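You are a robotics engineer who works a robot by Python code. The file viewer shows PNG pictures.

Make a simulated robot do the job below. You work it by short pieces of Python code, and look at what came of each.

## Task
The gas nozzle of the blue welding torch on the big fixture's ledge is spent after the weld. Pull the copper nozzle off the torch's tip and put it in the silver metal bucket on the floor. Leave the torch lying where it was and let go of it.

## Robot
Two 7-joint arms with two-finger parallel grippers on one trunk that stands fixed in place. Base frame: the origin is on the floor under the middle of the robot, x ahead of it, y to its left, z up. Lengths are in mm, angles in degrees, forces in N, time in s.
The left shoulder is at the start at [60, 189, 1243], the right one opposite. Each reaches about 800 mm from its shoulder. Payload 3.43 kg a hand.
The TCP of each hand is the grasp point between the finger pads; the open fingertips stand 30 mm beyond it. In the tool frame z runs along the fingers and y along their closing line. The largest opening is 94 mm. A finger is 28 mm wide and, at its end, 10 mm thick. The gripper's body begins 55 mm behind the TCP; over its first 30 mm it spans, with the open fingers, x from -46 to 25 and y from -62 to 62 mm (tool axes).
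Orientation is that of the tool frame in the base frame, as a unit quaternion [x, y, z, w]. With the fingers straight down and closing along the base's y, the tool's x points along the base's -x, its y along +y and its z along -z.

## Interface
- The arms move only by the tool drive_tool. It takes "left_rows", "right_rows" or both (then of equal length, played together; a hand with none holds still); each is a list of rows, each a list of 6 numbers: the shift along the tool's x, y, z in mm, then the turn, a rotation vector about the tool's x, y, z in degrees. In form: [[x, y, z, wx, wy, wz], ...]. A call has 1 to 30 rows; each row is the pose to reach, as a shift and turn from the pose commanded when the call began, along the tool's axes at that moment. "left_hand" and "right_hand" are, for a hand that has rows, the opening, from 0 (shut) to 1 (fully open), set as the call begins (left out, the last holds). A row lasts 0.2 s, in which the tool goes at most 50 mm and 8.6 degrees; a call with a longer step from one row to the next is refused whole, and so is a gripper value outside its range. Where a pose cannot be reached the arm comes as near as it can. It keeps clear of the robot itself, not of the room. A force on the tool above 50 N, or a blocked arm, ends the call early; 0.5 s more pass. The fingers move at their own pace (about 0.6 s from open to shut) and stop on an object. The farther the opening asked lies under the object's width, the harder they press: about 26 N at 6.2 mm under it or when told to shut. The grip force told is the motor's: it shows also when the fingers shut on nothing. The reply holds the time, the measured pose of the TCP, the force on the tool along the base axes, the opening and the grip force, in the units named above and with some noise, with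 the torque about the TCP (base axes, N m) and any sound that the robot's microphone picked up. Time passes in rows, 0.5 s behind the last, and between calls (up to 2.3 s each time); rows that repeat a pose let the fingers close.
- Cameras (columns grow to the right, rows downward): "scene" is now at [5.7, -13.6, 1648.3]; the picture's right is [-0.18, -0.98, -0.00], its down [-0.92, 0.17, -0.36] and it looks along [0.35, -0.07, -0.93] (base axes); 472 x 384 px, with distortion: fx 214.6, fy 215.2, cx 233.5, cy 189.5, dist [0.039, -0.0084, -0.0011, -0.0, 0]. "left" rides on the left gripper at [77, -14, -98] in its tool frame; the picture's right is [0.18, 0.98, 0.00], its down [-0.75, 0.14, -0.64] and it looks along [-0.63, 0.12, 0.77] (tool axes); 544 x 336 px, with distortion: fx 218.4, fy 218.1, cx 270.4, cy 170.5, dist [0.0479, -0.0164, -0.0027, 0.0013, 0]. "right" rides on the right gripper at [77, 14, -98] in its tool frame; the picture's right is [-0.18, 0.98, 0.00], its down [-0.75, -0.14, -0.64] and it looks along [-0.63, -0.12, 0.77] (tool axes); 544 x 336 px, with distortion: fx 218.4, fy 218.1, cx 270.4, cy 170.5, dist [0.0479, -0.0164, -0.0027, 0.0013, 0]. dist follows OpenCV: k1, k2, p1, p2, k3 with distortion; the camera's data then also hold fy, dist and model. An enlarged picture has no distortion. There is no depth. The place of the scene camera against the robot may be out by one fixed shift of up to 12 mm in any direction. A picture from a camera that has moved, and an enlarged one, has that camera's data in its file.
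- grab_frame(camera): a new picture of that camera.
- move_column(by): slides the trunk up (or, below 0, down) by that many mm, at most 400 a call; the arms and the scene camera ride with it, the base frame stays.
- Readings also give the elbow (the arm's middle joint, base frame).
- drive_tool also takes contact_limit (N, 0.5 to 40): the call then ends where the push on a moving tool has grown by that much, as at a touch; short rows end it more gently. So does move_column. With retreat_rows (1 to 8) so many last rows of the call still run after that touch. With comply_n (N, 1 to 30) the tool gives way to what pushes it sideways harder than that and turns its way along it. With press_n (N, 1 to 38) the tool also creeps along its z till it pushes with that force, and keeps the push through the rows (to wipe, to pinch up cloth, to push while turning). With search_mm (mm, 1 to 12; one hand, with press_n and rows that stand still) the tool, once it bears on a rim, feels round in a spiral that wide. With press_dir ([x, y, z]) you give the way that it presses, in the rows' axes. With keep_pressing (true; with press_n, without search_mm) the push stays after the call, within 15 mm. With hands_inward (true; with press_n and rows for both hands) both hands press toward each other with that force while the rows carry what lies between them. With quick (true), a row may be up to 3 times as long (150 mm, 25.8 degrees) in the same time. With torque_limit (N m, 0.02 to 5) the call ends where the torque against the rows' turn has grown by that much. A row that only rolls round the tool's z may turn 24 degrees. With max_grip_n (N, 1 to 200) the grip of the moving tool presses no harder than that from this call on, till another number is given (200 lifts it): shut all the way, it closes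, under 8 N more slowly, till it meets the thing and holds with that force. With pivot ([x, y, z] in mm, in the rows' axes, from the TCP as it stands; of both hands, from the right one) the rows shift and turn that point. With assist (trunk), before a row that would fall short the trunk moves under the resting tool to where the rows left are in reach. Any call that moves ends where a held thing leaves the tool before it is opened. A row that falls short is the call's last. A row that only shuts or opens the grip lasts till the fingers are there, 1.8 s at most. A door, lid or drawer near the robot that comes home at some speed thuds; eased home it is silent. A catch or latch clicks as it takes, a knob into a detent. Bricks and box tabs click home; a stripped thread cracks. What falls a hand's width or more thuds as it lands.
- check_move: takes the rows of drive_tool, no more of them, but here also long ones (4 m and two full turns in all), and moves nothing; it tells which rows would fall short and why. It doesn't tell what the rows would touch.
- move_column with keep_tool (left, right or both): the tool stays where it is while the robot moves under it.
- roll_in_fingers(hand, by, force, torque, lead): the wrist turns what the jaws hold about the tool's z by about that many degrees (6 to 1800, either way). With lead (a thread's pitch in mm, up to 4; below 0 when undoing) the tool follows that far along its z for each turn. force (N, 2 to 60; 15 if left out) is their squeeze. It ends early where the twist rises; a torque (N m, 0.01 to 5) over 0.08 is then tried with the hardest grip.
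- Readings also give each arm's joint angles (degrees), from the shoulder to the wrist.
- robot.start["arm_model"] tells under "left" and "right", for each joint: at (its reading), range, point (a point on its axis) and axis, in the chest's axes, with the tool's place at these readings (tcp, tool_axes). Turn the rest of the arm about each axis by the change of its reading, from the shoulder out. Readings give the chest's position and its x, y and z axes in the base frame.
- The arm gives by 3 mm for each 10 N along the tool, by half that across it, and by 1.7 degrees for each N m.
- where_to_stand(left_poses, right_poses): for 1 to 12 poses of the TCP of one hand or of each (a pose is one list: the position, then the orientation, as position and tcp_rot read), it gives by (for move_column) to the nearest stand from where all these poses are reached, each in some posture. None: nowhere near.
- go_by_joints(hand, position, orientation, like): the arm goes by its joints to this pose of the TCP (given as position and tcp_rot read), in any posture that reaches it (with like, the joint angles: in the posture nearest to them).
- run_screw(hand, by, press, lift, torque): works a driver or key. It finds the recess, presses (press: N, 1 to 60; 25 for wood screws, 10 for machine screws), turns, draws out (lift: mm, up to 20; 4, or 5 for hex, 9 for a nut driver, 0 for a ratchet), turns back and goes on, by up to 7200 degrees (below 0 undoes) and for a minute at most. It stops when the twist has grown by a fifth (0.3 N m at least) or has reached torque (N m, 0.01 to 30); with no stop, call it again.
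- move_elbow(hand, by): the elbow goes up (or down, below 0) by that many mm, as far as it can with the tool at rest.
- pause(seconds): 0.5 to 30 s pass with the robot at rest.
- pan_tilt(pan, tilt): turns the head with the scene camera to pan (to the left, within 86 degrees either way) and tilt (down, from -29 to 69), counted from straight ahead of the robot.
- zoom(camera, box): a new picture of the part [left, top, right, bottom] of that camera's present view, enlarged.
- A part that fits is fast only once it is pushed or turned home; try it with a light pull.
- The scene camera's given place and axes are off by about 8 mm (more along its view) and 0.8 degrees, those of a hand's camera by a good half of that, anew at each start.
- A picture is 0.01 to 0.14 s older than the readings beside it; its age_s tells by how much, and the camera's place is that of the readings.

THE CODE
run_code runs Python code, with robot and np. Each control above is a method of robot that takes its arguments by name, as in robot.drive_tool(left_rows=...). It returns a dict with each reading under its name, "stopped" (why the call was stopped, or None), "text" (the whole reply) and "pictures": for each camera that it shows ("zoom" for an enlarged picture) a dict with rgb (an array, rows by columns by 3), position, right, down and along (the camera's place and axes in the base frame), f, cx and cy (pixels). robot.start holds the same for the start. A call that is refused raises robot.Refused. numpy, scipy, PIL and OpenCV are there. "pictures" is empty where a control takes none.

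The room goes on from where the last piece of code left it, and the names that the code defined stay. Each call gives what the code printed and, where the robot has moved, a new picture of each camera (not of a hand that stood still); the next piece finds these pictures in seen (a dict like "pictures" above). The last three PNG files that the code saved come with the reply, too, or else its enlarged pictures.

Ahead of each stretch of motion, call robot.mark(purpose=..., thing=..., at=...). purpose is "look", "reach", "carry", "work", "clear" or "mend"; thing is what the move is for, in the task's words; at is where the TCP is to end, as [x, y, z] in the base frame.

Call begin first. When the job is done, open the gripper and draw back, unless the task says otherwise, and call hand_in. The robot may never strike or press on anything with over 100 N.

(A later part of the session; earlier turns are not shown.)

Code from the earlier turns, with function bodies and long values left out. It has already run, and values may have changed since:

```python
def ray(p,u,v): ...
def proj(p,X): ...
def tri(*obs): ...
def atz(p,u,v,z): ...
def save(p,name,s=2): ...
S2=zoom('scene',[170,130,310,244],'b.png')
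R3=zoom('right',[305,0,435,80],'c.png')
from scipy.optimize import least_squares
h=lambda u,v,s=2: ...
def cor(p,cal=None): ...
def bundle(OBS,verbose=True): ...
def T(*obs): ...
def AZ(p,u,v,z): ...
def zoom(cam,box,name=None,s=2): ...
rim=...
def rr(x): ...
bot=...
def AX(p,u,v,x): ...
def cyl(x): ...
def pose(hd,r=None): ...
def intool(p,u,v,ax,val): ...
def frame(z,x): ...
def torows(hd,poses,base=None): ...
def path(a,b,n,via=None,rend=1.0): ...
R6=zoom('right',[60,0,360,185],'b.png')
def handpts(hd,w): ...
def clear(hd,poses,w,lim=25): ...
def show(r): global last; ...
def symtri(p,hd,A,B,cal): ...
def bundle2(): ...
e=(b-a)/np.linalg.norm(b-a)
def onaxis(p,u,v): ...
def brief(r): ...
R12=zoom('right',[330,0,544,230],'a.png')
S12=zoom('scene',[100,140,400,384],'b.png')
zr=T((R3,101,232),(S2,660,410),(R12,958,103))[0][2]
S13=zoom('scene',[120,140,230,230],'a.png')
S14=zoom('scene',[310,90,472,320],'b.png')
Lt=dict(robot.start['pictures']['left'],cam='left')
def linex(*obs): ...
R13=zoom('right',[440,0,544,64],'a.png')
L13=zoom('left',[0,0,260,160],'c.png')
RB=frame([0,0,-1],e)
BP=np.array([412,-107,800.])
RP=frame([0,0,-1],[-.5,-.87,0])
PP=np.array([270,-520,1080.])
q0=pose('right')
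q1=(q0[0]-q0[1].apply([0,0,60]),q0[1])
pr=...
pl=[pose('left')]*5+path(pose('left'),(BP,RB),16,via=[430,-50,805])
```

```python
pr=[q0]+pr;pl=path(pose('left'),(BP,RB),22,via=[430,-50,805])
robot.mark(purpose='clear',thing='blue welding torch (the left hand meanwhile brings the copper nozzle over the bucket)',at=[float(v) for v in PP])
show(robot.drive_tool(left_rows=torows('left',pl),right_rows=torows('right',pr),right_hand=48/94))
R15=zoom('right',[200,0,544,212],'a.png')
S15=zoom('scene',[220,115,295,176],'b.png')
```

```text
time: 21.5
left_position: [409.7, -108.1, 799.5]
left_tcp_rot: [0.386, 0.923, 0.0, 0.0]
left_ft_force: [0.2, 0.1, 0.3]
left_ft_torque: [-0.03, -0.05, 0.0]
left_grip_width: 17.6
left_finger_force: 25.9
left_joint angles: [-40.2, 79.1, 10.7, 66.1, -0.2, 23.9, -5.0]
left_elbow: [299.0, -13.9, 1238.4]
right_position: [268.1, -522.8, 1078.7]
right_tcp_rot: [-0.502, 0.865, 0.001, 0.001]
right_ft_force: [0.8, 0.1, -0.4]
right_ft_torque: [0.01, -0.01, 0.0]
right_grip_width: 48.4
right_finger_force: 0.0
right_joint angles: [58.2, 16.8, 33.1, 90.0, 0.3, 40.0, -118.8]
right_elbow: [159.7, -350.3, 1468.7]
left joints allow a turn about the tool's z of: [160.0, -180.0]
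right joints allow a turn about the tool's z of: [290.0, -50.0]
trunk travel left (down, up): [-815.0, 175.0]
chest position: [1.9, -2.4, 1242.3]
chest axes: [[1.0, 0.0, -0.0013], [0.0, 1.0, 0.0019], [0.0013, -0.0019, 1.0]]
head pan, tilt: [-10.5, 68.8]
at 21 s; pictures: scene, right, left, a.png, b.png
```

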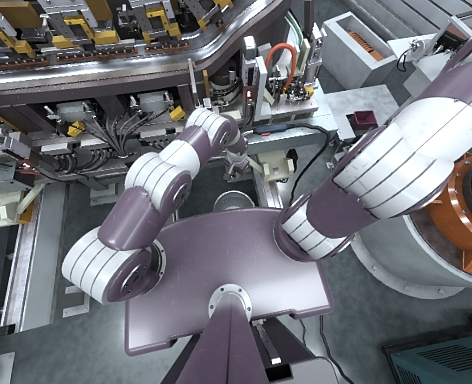

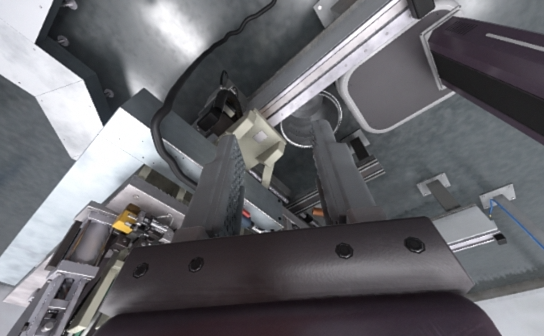

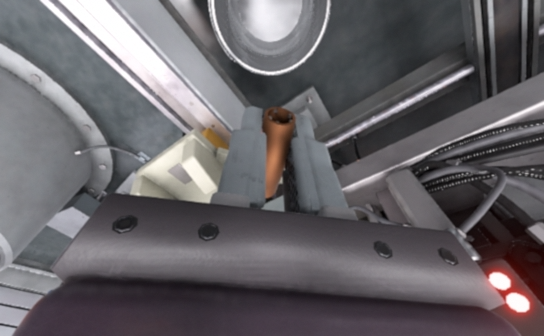

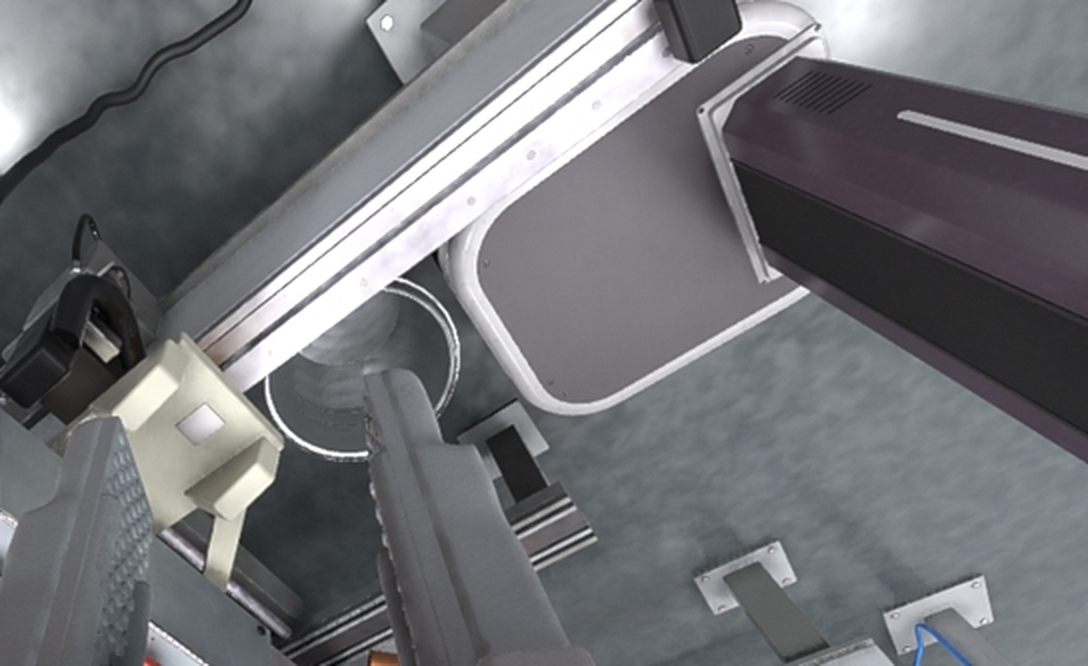

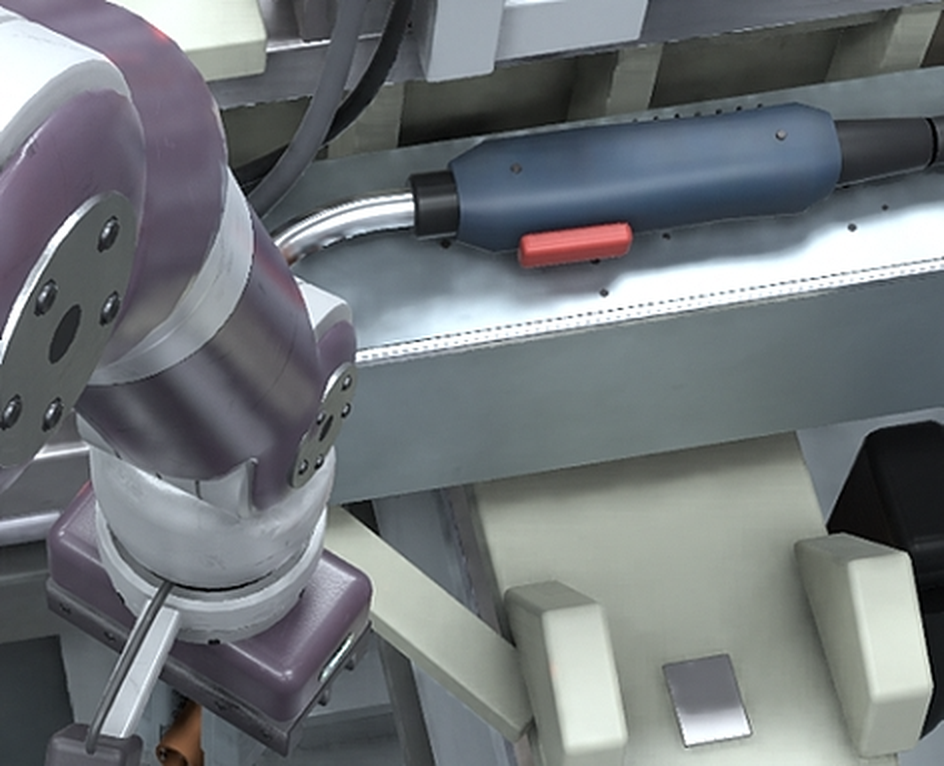

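```python
print('marks',[AZ(R15,u,v,471.5).round() for u,v in [(268,353),(364,283),(471,201),(531,155),(596,105),(666,52)]])
print('rail inner edge',[AZ(R15,u,v,471.5).round() for u,v in [(300,352),(480,218),(600,130),(690,66)]])
print('pad',T((R15,207,404),(S2,702,299)),T((R15,224,424),(S2,702,299)))
for z in (1100,1120,1142): print(z,'chest',[AZ(S12,u,v,z).round() for u,v in [(738,525),(695,390),(80,660),(80,520),(430,213),(580,220),(160,290)]])
R16=zoom('right',[370,0,480,68],'a.png')
S16=zoom('scene',[250,170,400,330],'b.png')
L16=zoom('left',[180,0,360,111],'c.png')
```

```text
marks [array([ 412., -303.,  472.]), array([ 290., -300.,  472.]), array([ 171., -300.,  472.]), array([ 111., -300.,  472.]), array([  50., -300.,  472.]), array([  -9., -300.,  472.])]
rail inner edge [array([ 385., -282.,  472.]), array([ 171., -281.,  472.]), array([  55., -279.,  472.]), array([ -21., -276.,  472.])]
pad (array([ 469.024, -335.388,  559.484]), [0.7, 0.7]) (array([ 454.324, -324.407,  597.174]), [0.6, 0.6])
1100 chest [array([ -97., -223., 1100.]), array([  -6., -223., 1100.]), array([ -91.,  230., 1100.]), array([  -8.,  229., 1100.]), array([ 166.,  -55., 1100.]), array([ 138., -174., 1100.]), array([ 144.,  166., 1100.])]
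1120 chest [array([ -93., -216., 1120.]), array([  -5., -215., 1120.]), array([ -88.,  221., 1120.]), array([  -8.,  220., 1120.]), array([ 160.,  -53., 1120.]), array([ 133., -168., 1120.]), array([ 139.,  159., 1120.])]
1142 chest [array([ -89., -207., 1142.]), array([  -5., -207., 1142.]), array([ -84.,  211., 1142.]), array([  -7.,  210., 1142.]), array([ 154.,  -52., 1142.]), array([ 127., -162., 1142.]), array([ 133.,  152., 1142.])]
at 21 s; pictures: a.png, b.png, c.png
```

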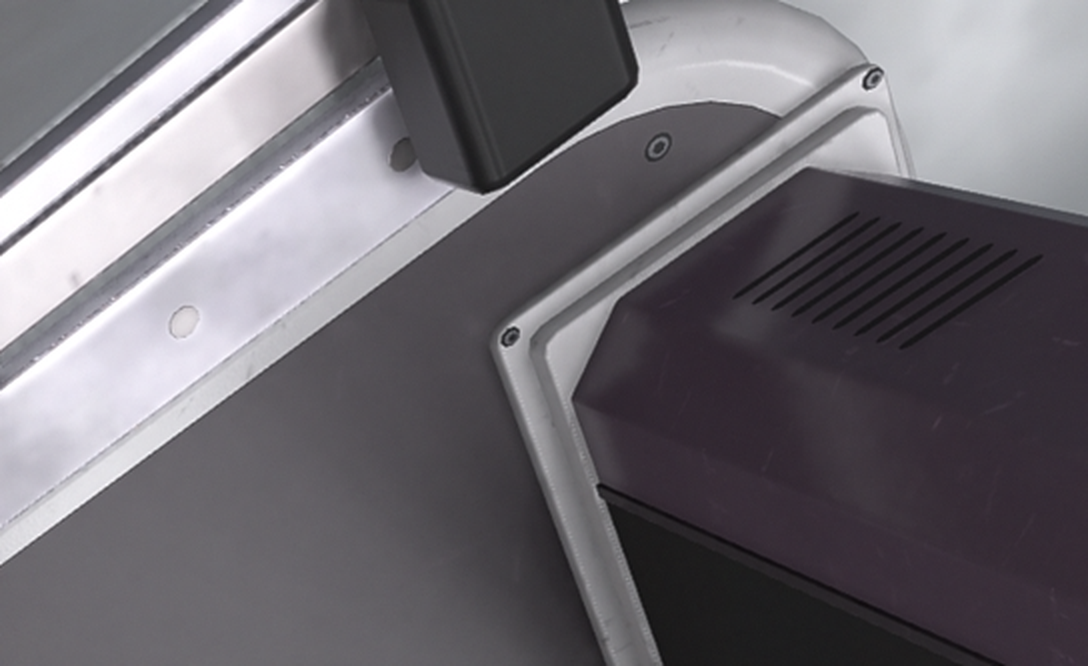

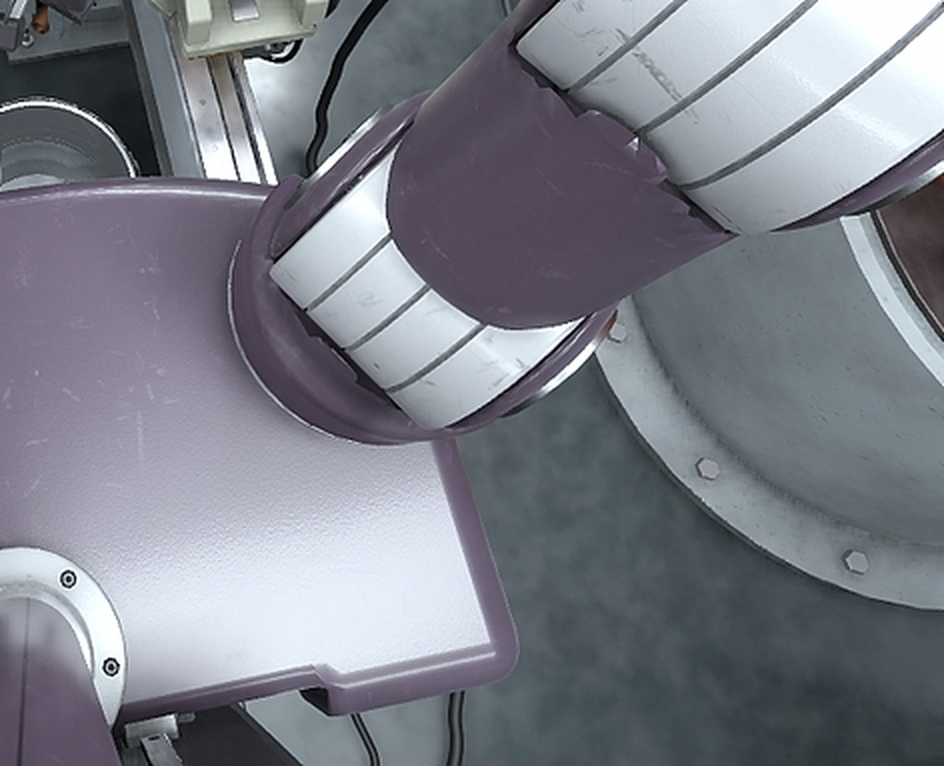

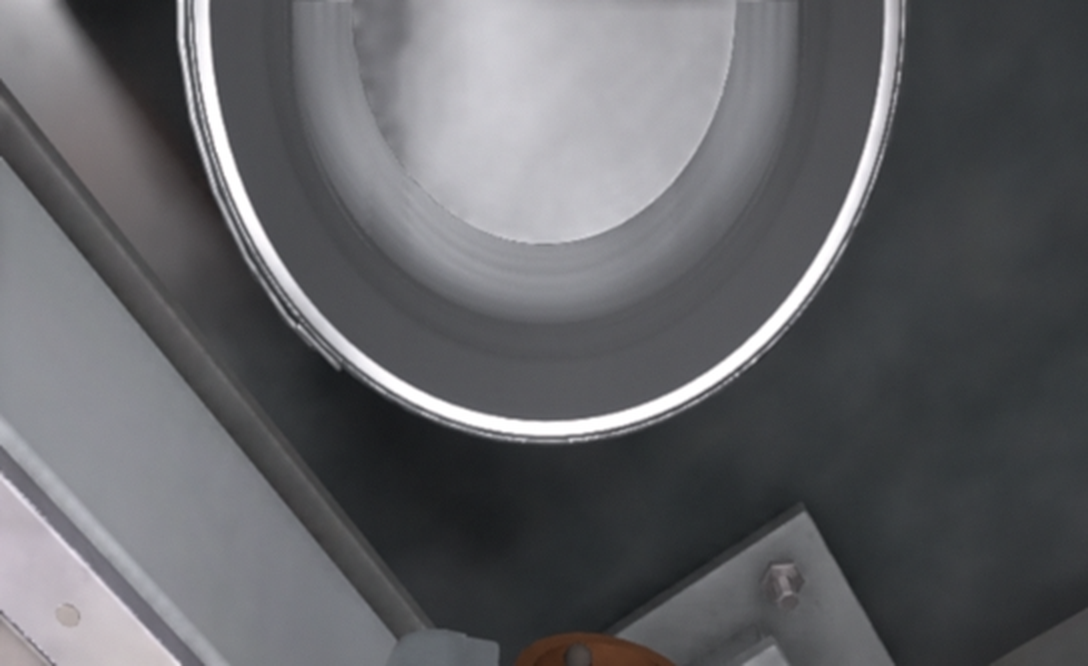

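```python
print('ring r',[np.hypot(*(AZ(S16,u,v,1142)[:2]-[60,-190])).round() for u,v in [(228,290),(260,385),(340,438)]])
rim.append((L16,[(203,10),(222,170),(290,310),(400,392),(545,428),(700,388),(810,285),(875,150),(892,10)]))
rim.append((R15,[(268,385),(290,435),(345,457),(445,395),(455,345),(420,292)]))
bot.append((L16,[(355,20),(380,130),(440,205),(545,243),(650,208),(715,115),(736,15)]))
s=least_squares(rr,[400,-80,280,130]);print('rim',s.x,np.abs(s.fun).max());BK=s.x
s=least_squares(lambda x:[np.hypot(*(AZ(p,u,v,x[2])[:2]-x[:2]))-x[3] for p,l in bot for u,v in l],[400,-80,10,100]);print('bottom',s.x)
if np.hypot(*(BK[:2]-[399,-96]))<12:
    robot.mark(purpose='carry',thing='copper nozzle into the silver metal bucket',at=[410.,-108.,42.])
    show(robot.move_column(by=-400))
    L17=zoom('left',[90,0,450,222],'a.png')
    S17=zoom('scene',[170,100,400,290],'b.png')
```

```text
ring r [np.float64(67.0), np.float64(65.0), np.float64(61.0)]
rim [396.852 -95.939 249.795 137.314] 7.056038156789754
bottom [399.938 -96.348   7.06  103.165]
time: 27.5
left_position: [410.6, -107.8, 399.7]
left_tcp_rot: [0.386, 0.923, 0.0, 0.0]
left_ft_force: [0.1, -0.2, 0.6]
left_ft_torque: [0.0, 0.0, 0.0]
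left_grip_width: 17.6
left_finger_force: 25.5
left_joint angles: [-40.2, 81.4, 6.9, 68.0, -0.2, 23.6, -4.9]
left_elbow: [301.4, -13.3, 838.2]
right_position: [267.2, -521.8, 678.5]
right_tcp_rot: [-0.503, 0.864, 0.001, 0.001]
right_ft_force: [-0.1, -0.8, 0.1]
right_ft_torque: [0.0, 0.0, -0.01]
right_grip_width: 48.4
right_finger_force: 0.1
right_joint angles: [58.1, 16.5, 34.2, 89.3, 0.2, 39.9, -118.6]
right_elbow: [161.4, -349.5, 1073.0]
trunk travel left (down, up): [-415.0, 575.0]
chest position: [-0.2, -2.8, 845.8]
chest axes: [[1.0, 0.0, -0.0013], [0.0, 1.0, 0.0019], [0.0013, -0.0019, 1.0]]
head pan, tilt: [-10.5, 68.8]
at 28 s; pictures: scene, right, left, a.png, b.png
```

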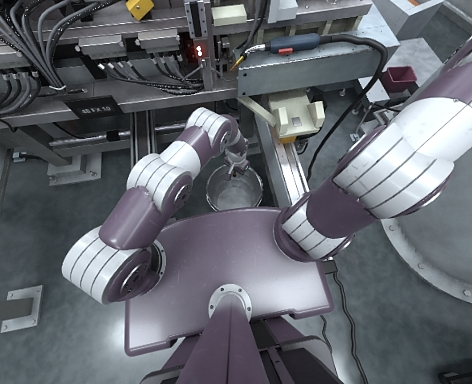

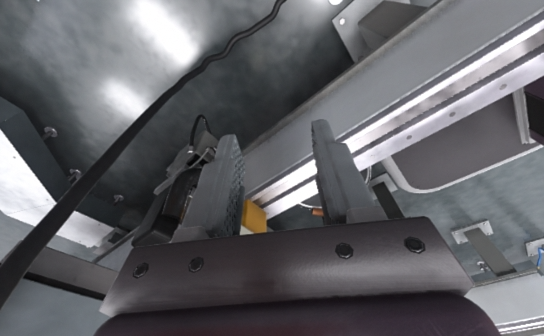

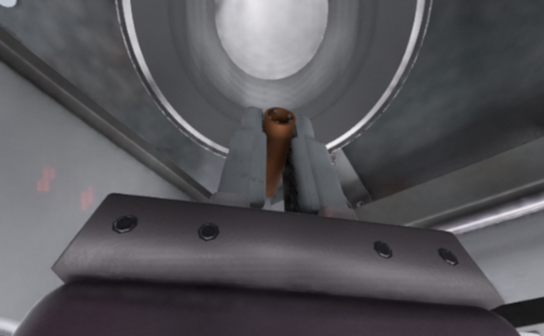

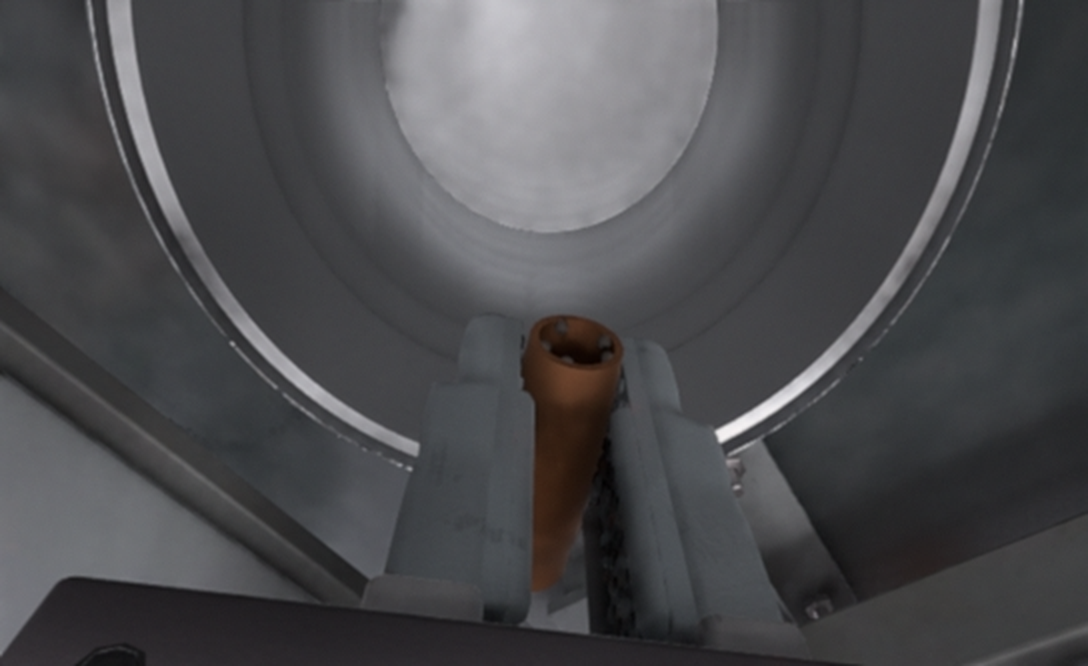

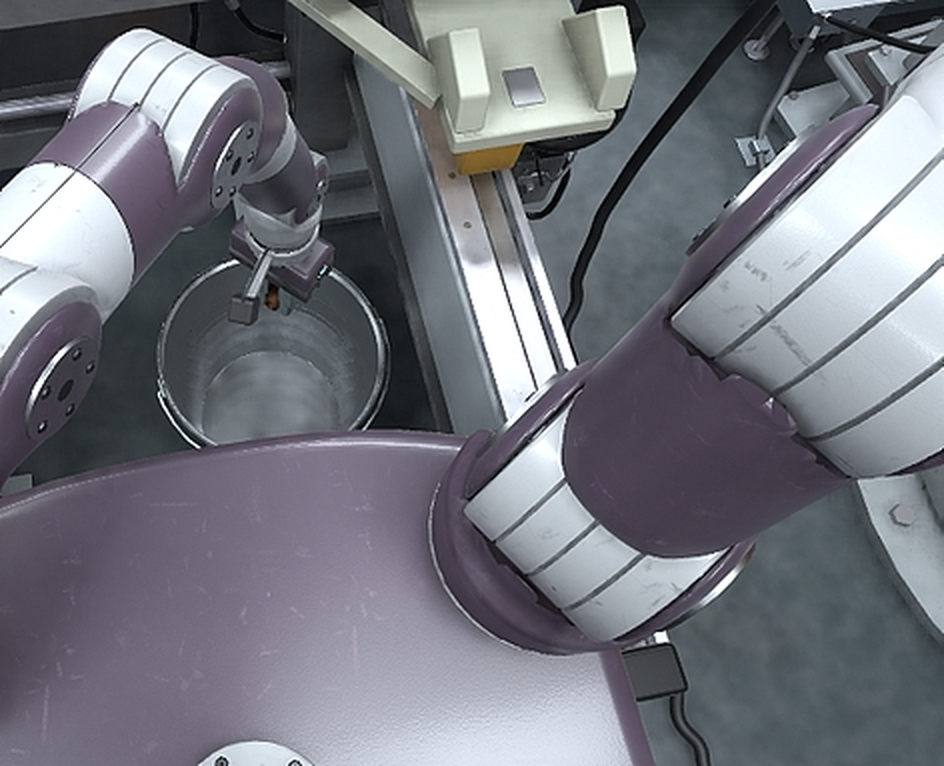

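```python
print('beam top edge',linex((S17,441,260),(L13,420,150),(S2,640,430)),'rail edge',linex((S17,456,260),(L13,420,188),(R15,480,218)))
print('lower beam',linex((S17,402,260),(L13,700,130),(L17,150,425)))
print('outer',AZ(S17,556,300,460))
print('stop',T((S17,636,650),(R16,497,185)),AZ(S17,636,650,520))
rim=[(L17,[(120,10),(145,140),(205,275),(300,380),(400,442),(740,428),(850,335),(940,200),(988,20)]),(S17,[(162,340),(178,300),(215,268),(350,280),(383,335),(375,400),(175,415)])]+rim[:4]
bot.append((L17,[(385,30),(400,130),(460,205),(550,233),(640,200),(700,115),(718,25)]))
s=least_squares(rr,[400,-80,280,130]);print('rim',s.x,np.abs(s.fun).max());BK=s.x
s=least_squares(lambda x:[np.hypot(*(AZ(p,u,v,x[2])[:2]-x[:2]))-x[3] for p,l in bot for u,v in l],[400,-80,10,100]);print('bottom',s.x)
print(robot.check_move(left_rows=[[0,0,d,0,0,0] for d in (40,80,100,120,140)])['text'])
```

```text
beam top edge (array([-274.678,  458.582]), array([ 7.2, -2. , -5.3])) rail edge (array([-280.059,  471.971]), array([ 2.4, -1.9, -0.7]))
lower beam (array([-272.335,  277.683]), array([-4.4,  5.8, -1.5]))
outer [ 318.303 -367.256  460.   ]
stop (array([  -7.741, -303.382,  532.752]), [2.4, 2.4]) [ -10.163 -309.515  520.   ]
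rim [398.348 -96.334 247.746 136.963] 6.493194256029568
bottom [400.393 -96.964   5.906 102.752]
left hand would fall short: row 4, 5 (row 4: the arm would meet the robot's body; short by 6.0 mm and 0.0 degrees; the last pose is in reach with the trunk moved by -100.0 mm; with assist the robot looks for a place from which the rows are in reach)
at 28 s; pictures: scene
```

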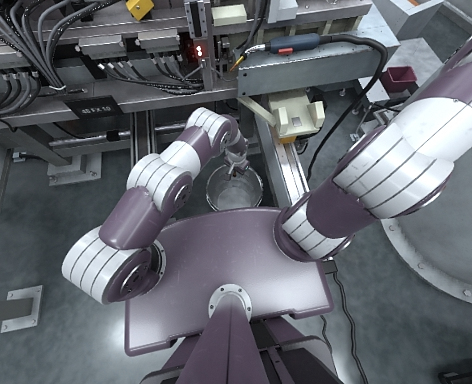

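```python
show(robot.move_column(by=-280,contact_limit=10))
S18=zoom('scene',[150,60,380,250],'b.png')
print(robot.check_move(left_rows=[[0,0,d,0,0,0] for d in (40,80)])['text'])
```

```text
time: 45.5
left_position: [408.7, -107.5, 119.2]
left_tcp_rot: [0.386, 0.923, 0.0, 0.0]
left_ft_force: [-0.2, -0.1, 0.3]
left_ft_torque: [0.02, 0.02, -0.03]
left_grip_width: 17.6
left_finger_force: 25.7
left_joint angles: [-40.3, 81.3, 7.0, 67.9, -0.2, 23.6, -4.9]
left_elbow: [302.1, -15.5, 560.3]
right_position: [267.8, -521.9, 399.6]
right_tcp_rot: [-0.503, 0.864, 0.001, 0.002]
right_ft_force: [-0.5, -0.3, 0.3]
right_ft_torque: [0.0, 0.0, 0.0]
right_grip_width: 48.4
right_finger_force: 0.0
right_joint angles: [58.1, 15.9, 35.6, 88.1, 0.2, 40.3, -118.6]
right_elbow: [161.4, -349.0, 790.0]
trunk travel left (down, up): [-135.0, 855.0]
chest position: [1.4, -0.4, 565.8]
chest axes: [[1.0, 0.0, -0.0013], [0.0, 1.0, 0.0019], [0.0013, -0.0019, 1.0]]
head pan, tilt: [-10.5, 68.8]
every row is in reach
at 46 s; pictures: scene, right, left, b.png
```

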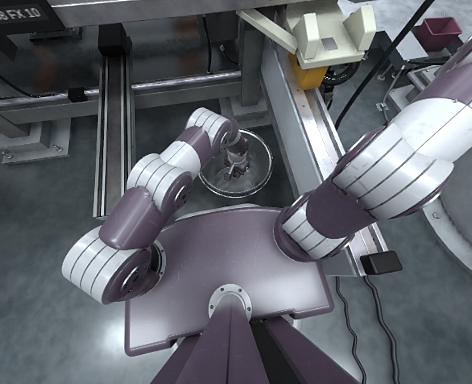

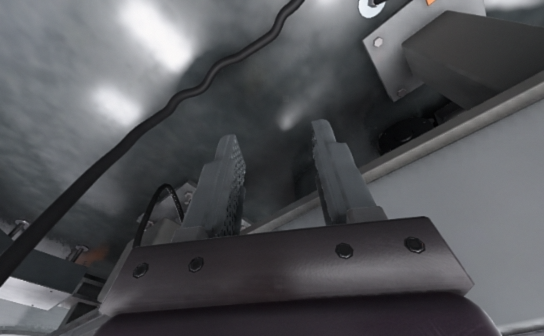

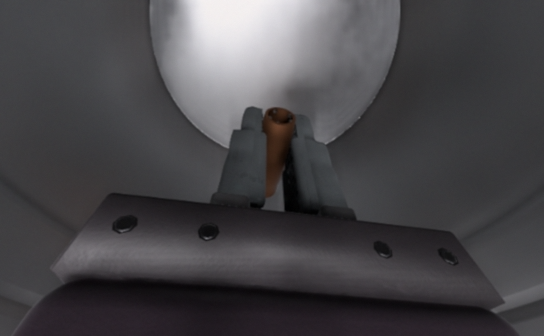

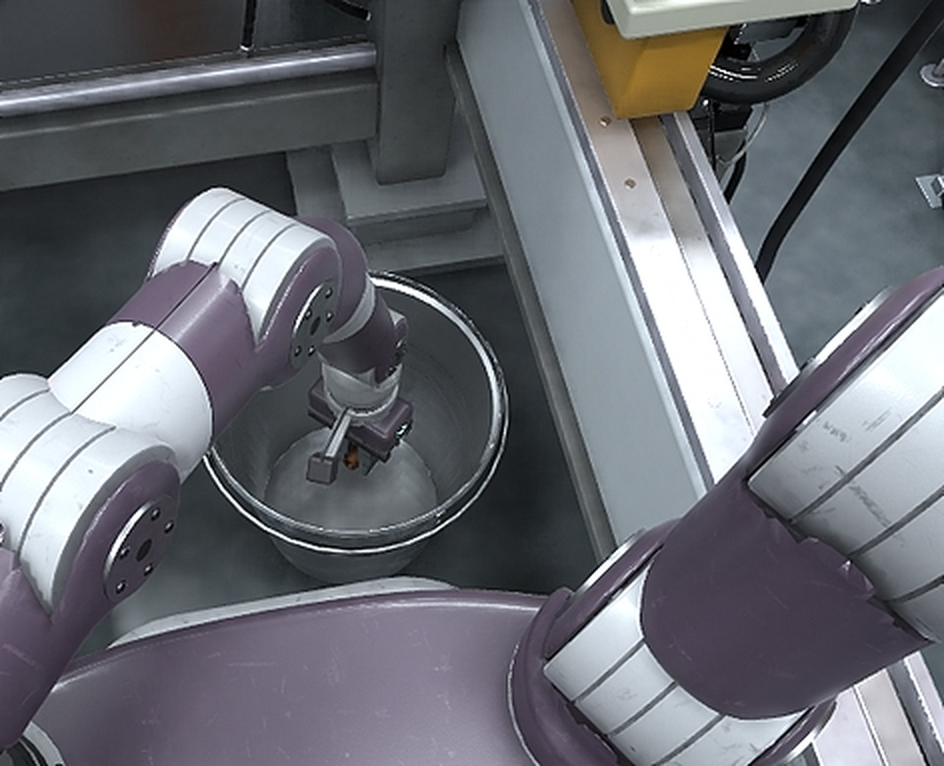

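```python
ds=list(np.arange(5,66,5))+[68,71,73,75,77]
show(robot.drive_tool(left_rows=[[0,0,float(d),0,0,0] for d in ds],contact_limit=3))
L19=zoom('left',[90,0,450,222],'a.png')
S19=zoom('scene',[190,110,300,200],'b.png')
```

```text
time: 50.0
left_position: [409.9, -107.2, 42.8]
left_tcp_rot: [0.386, 0.923, 0.0, 0.0]
left_ft_force: [-0.3, 0.0, 0.1]
left_ft_torque: [0.02, -0.01, -0.01]
left_grip_width: 17.6
left_finger_force: 25.9
left_joint angles: [-40.3, 98.7, 3.5, 51.0, -0.2, 26.7, -4.9]
left_elbow: [292.5, -9.4, 471.0]
right_position: [267.9, -521.9, 399.5]
right_tcp_rot: [-0.503, 0.864, 0.001, 0.002]
right_ft_force: [0.2, 0.6, 0.5]
right_ft_torque: [0.03, -0.01, 0.0]
right_grip_width: 48.4
right_finger_force: 0.0
right_joint angles: [58.1, 16.0, 35.6, 88.1, 0.2, 40.2, -118.6]
right_elbow: [161.4, -349.0, 790.0]
left joints allow a turn about the tool's z of: [160.0, -170.0]
trunk travel left (down, up): [-135.0, 855.0]
chest position: [1.4, -0.4, 565.8]
chest axes: [[1.0, 0.0, -0.0013], [0.0, 1.0, 0.0019], [0.0013, -0.0019, 1.0]]
head pan, tilt: [-10.5, 68.8]
at 50 s; pictures: scene, left, a.png, b.png
```

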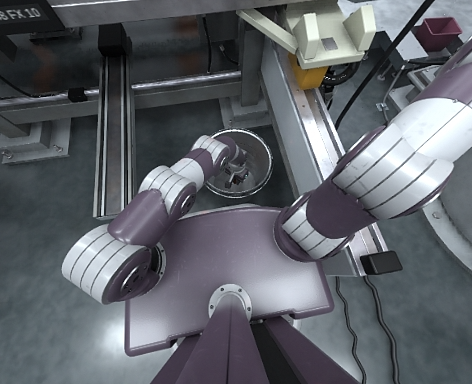

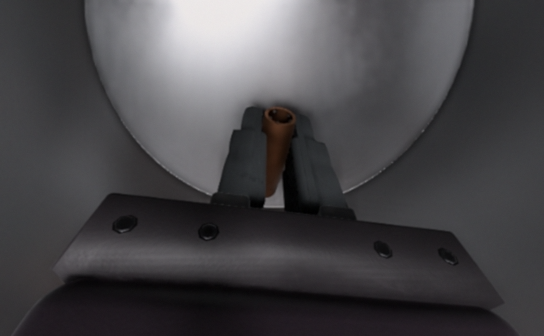

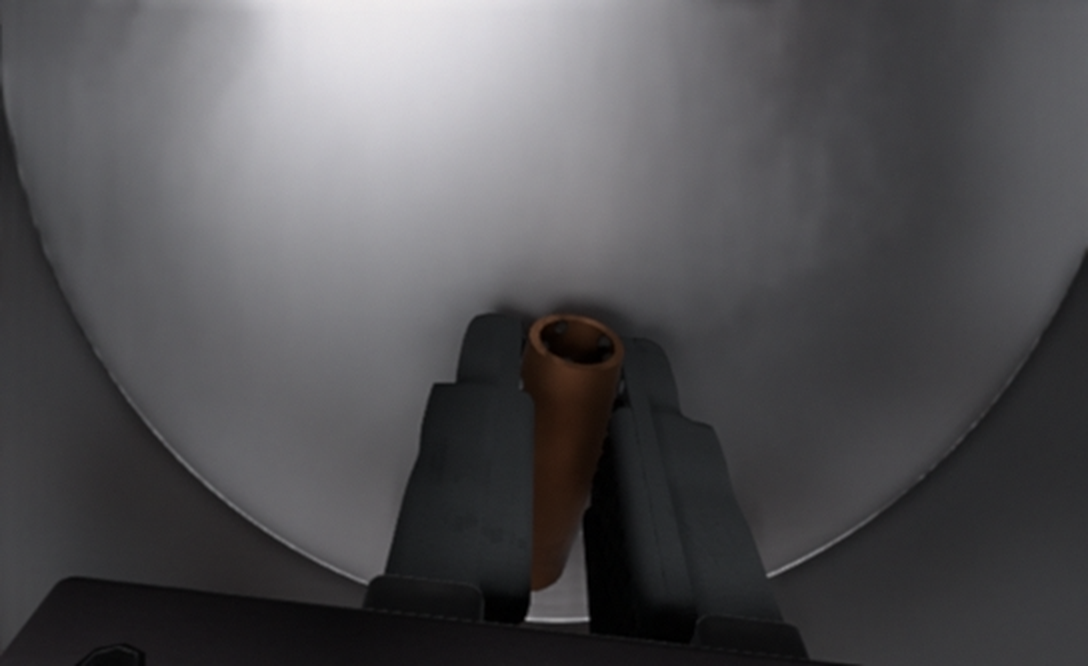

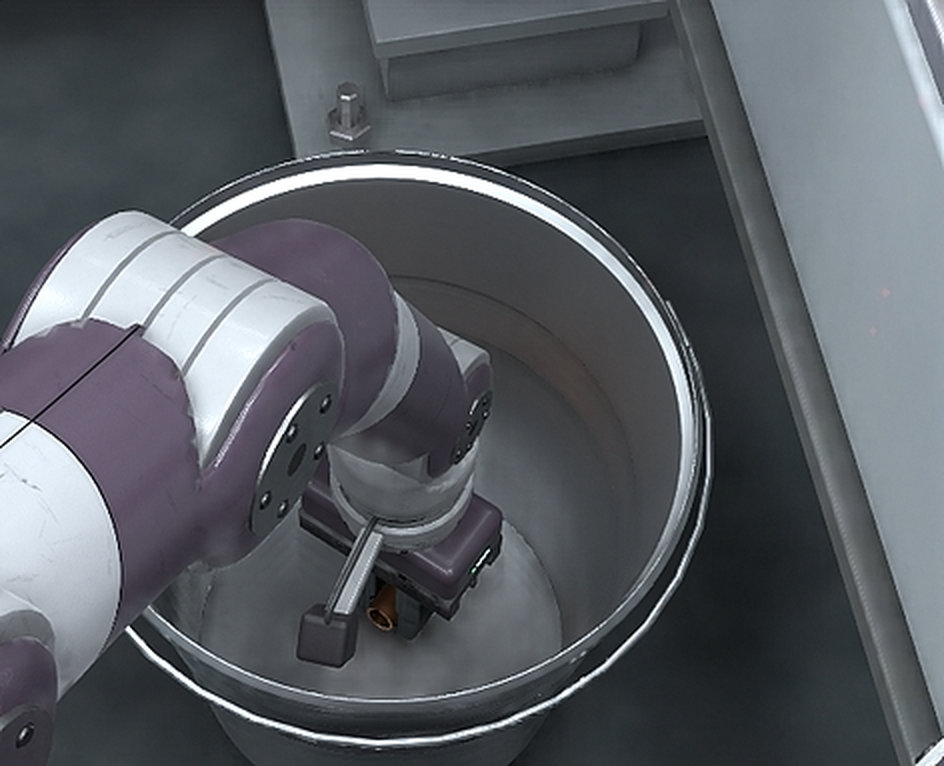

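```python
rows=[[0,0,-float(d),0,0,0] for d in (0,0,0,6,20,42,70,105,140,175,210,245,280,310,332,345,350)]
c=robot.check_move(left_rows=rows)['text'];print(c)
if 'every row' in c:
    robot.mark(purpose='clear',thing='copper nozzle in the silver metal bucket',at=[410.,-107.,393.])
    show(robot.drive_tool(left_rows=rows,left_hand=0.6))
    L20=zoom('left',[170,0,380,130],'a.png')
    S20=zoom('scene',[190,110,300,200],'b.png')
    S21=zoom('scene',[180,0,380,100],'c.png')
```

```text
every row is in reach
time: 54.0
left_position: [411.0, -106.7, 392.0]
left_tcp_rot: [0.386, 0.922, -0.001, 0.0]
left_ft_force: [0.1, 0.2, 0.0]
left_ft_torque: [0.01, 0.0, -0.03]
left_grip_width: 56.6
left_finger_force: 0.1
left_joint angles: [-40.0, 41.7, 4.9, 89.2, 0.2, 44.1, -5.5]
left_elbow: [244.1, 30.6, 766.9]
right_position: [267.8, -521.9, 399.5]
right_tcp_rot: [-0.503, 0.864, 0.001, 0.002]
right_ft_force: [0.0, 0.3, 0.1]
right_ft_torque: [0.01, 0.02, -0.01]
right_grip_width: 48.4
right_finger_force: 0.1
right_joint angles: [58.1, 16.0, 35.6, 88.1, 0.2, 40.2, -118.6]
right_elbow: [161.4, -349.0, 790.0]
left joints allow a turn about the tool's z of: [160.0, -170.0]
trunk travel left (down, up): [-135.0, 855.0]
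chest position: [1.2, -0.3, 565.8]
chest axes: [[1.0, 0.0, -0.0011], [0.0, 1.0, 0.0018], [0.0011, -0.0018, 1.0]]
head pan, tilt: [-10.5, 68.8]
at 54 s; pictures: scene, left, a.png, b.png, c.png
```

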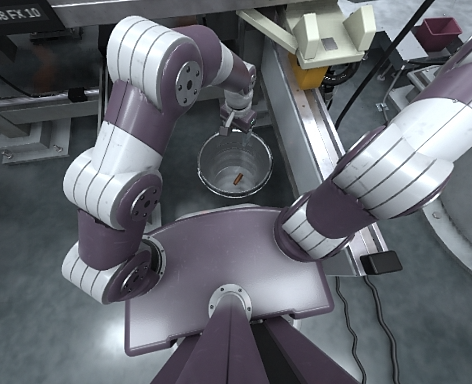

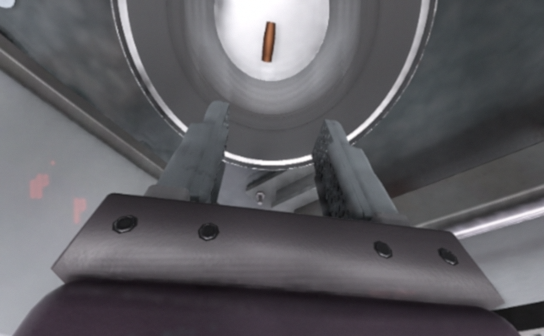

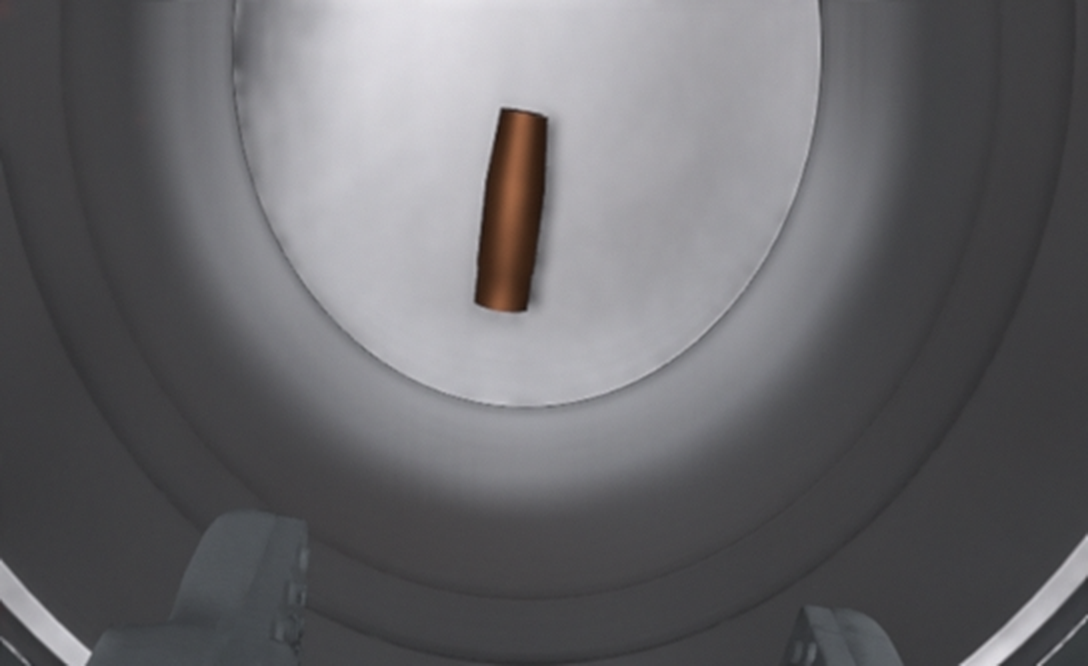

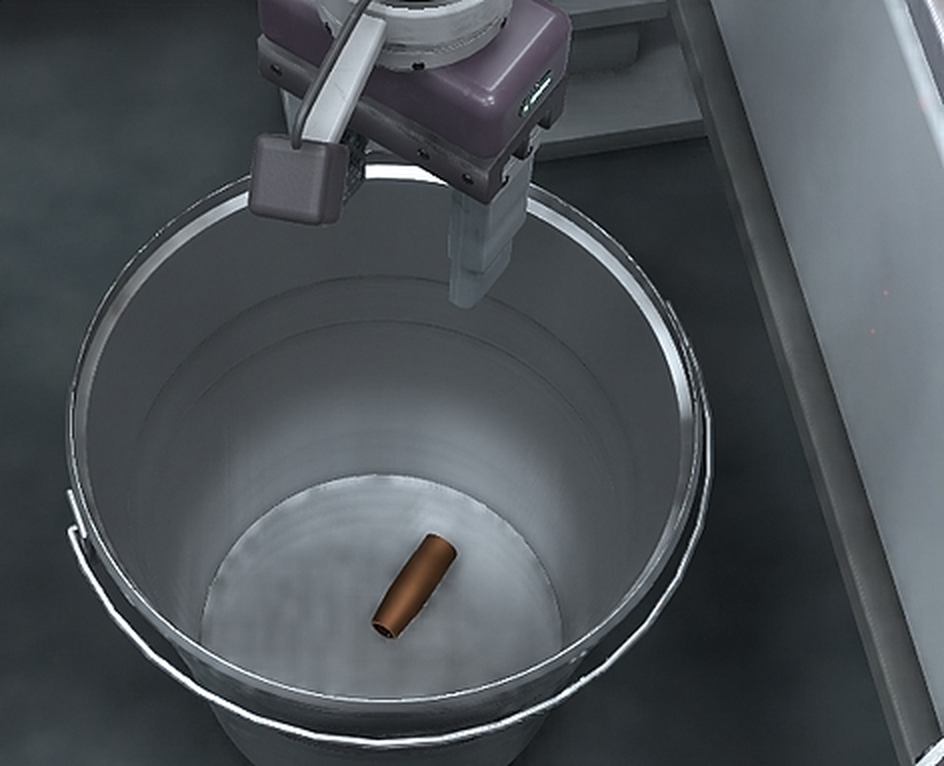

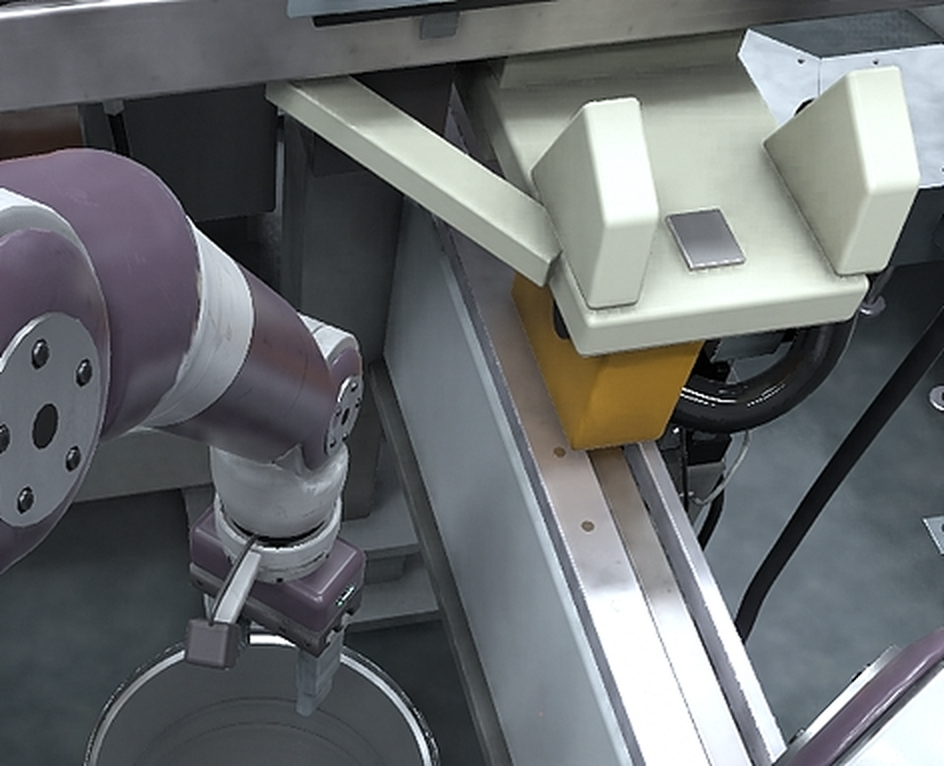

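Request:
hand_in()

```text
Handed in.
```

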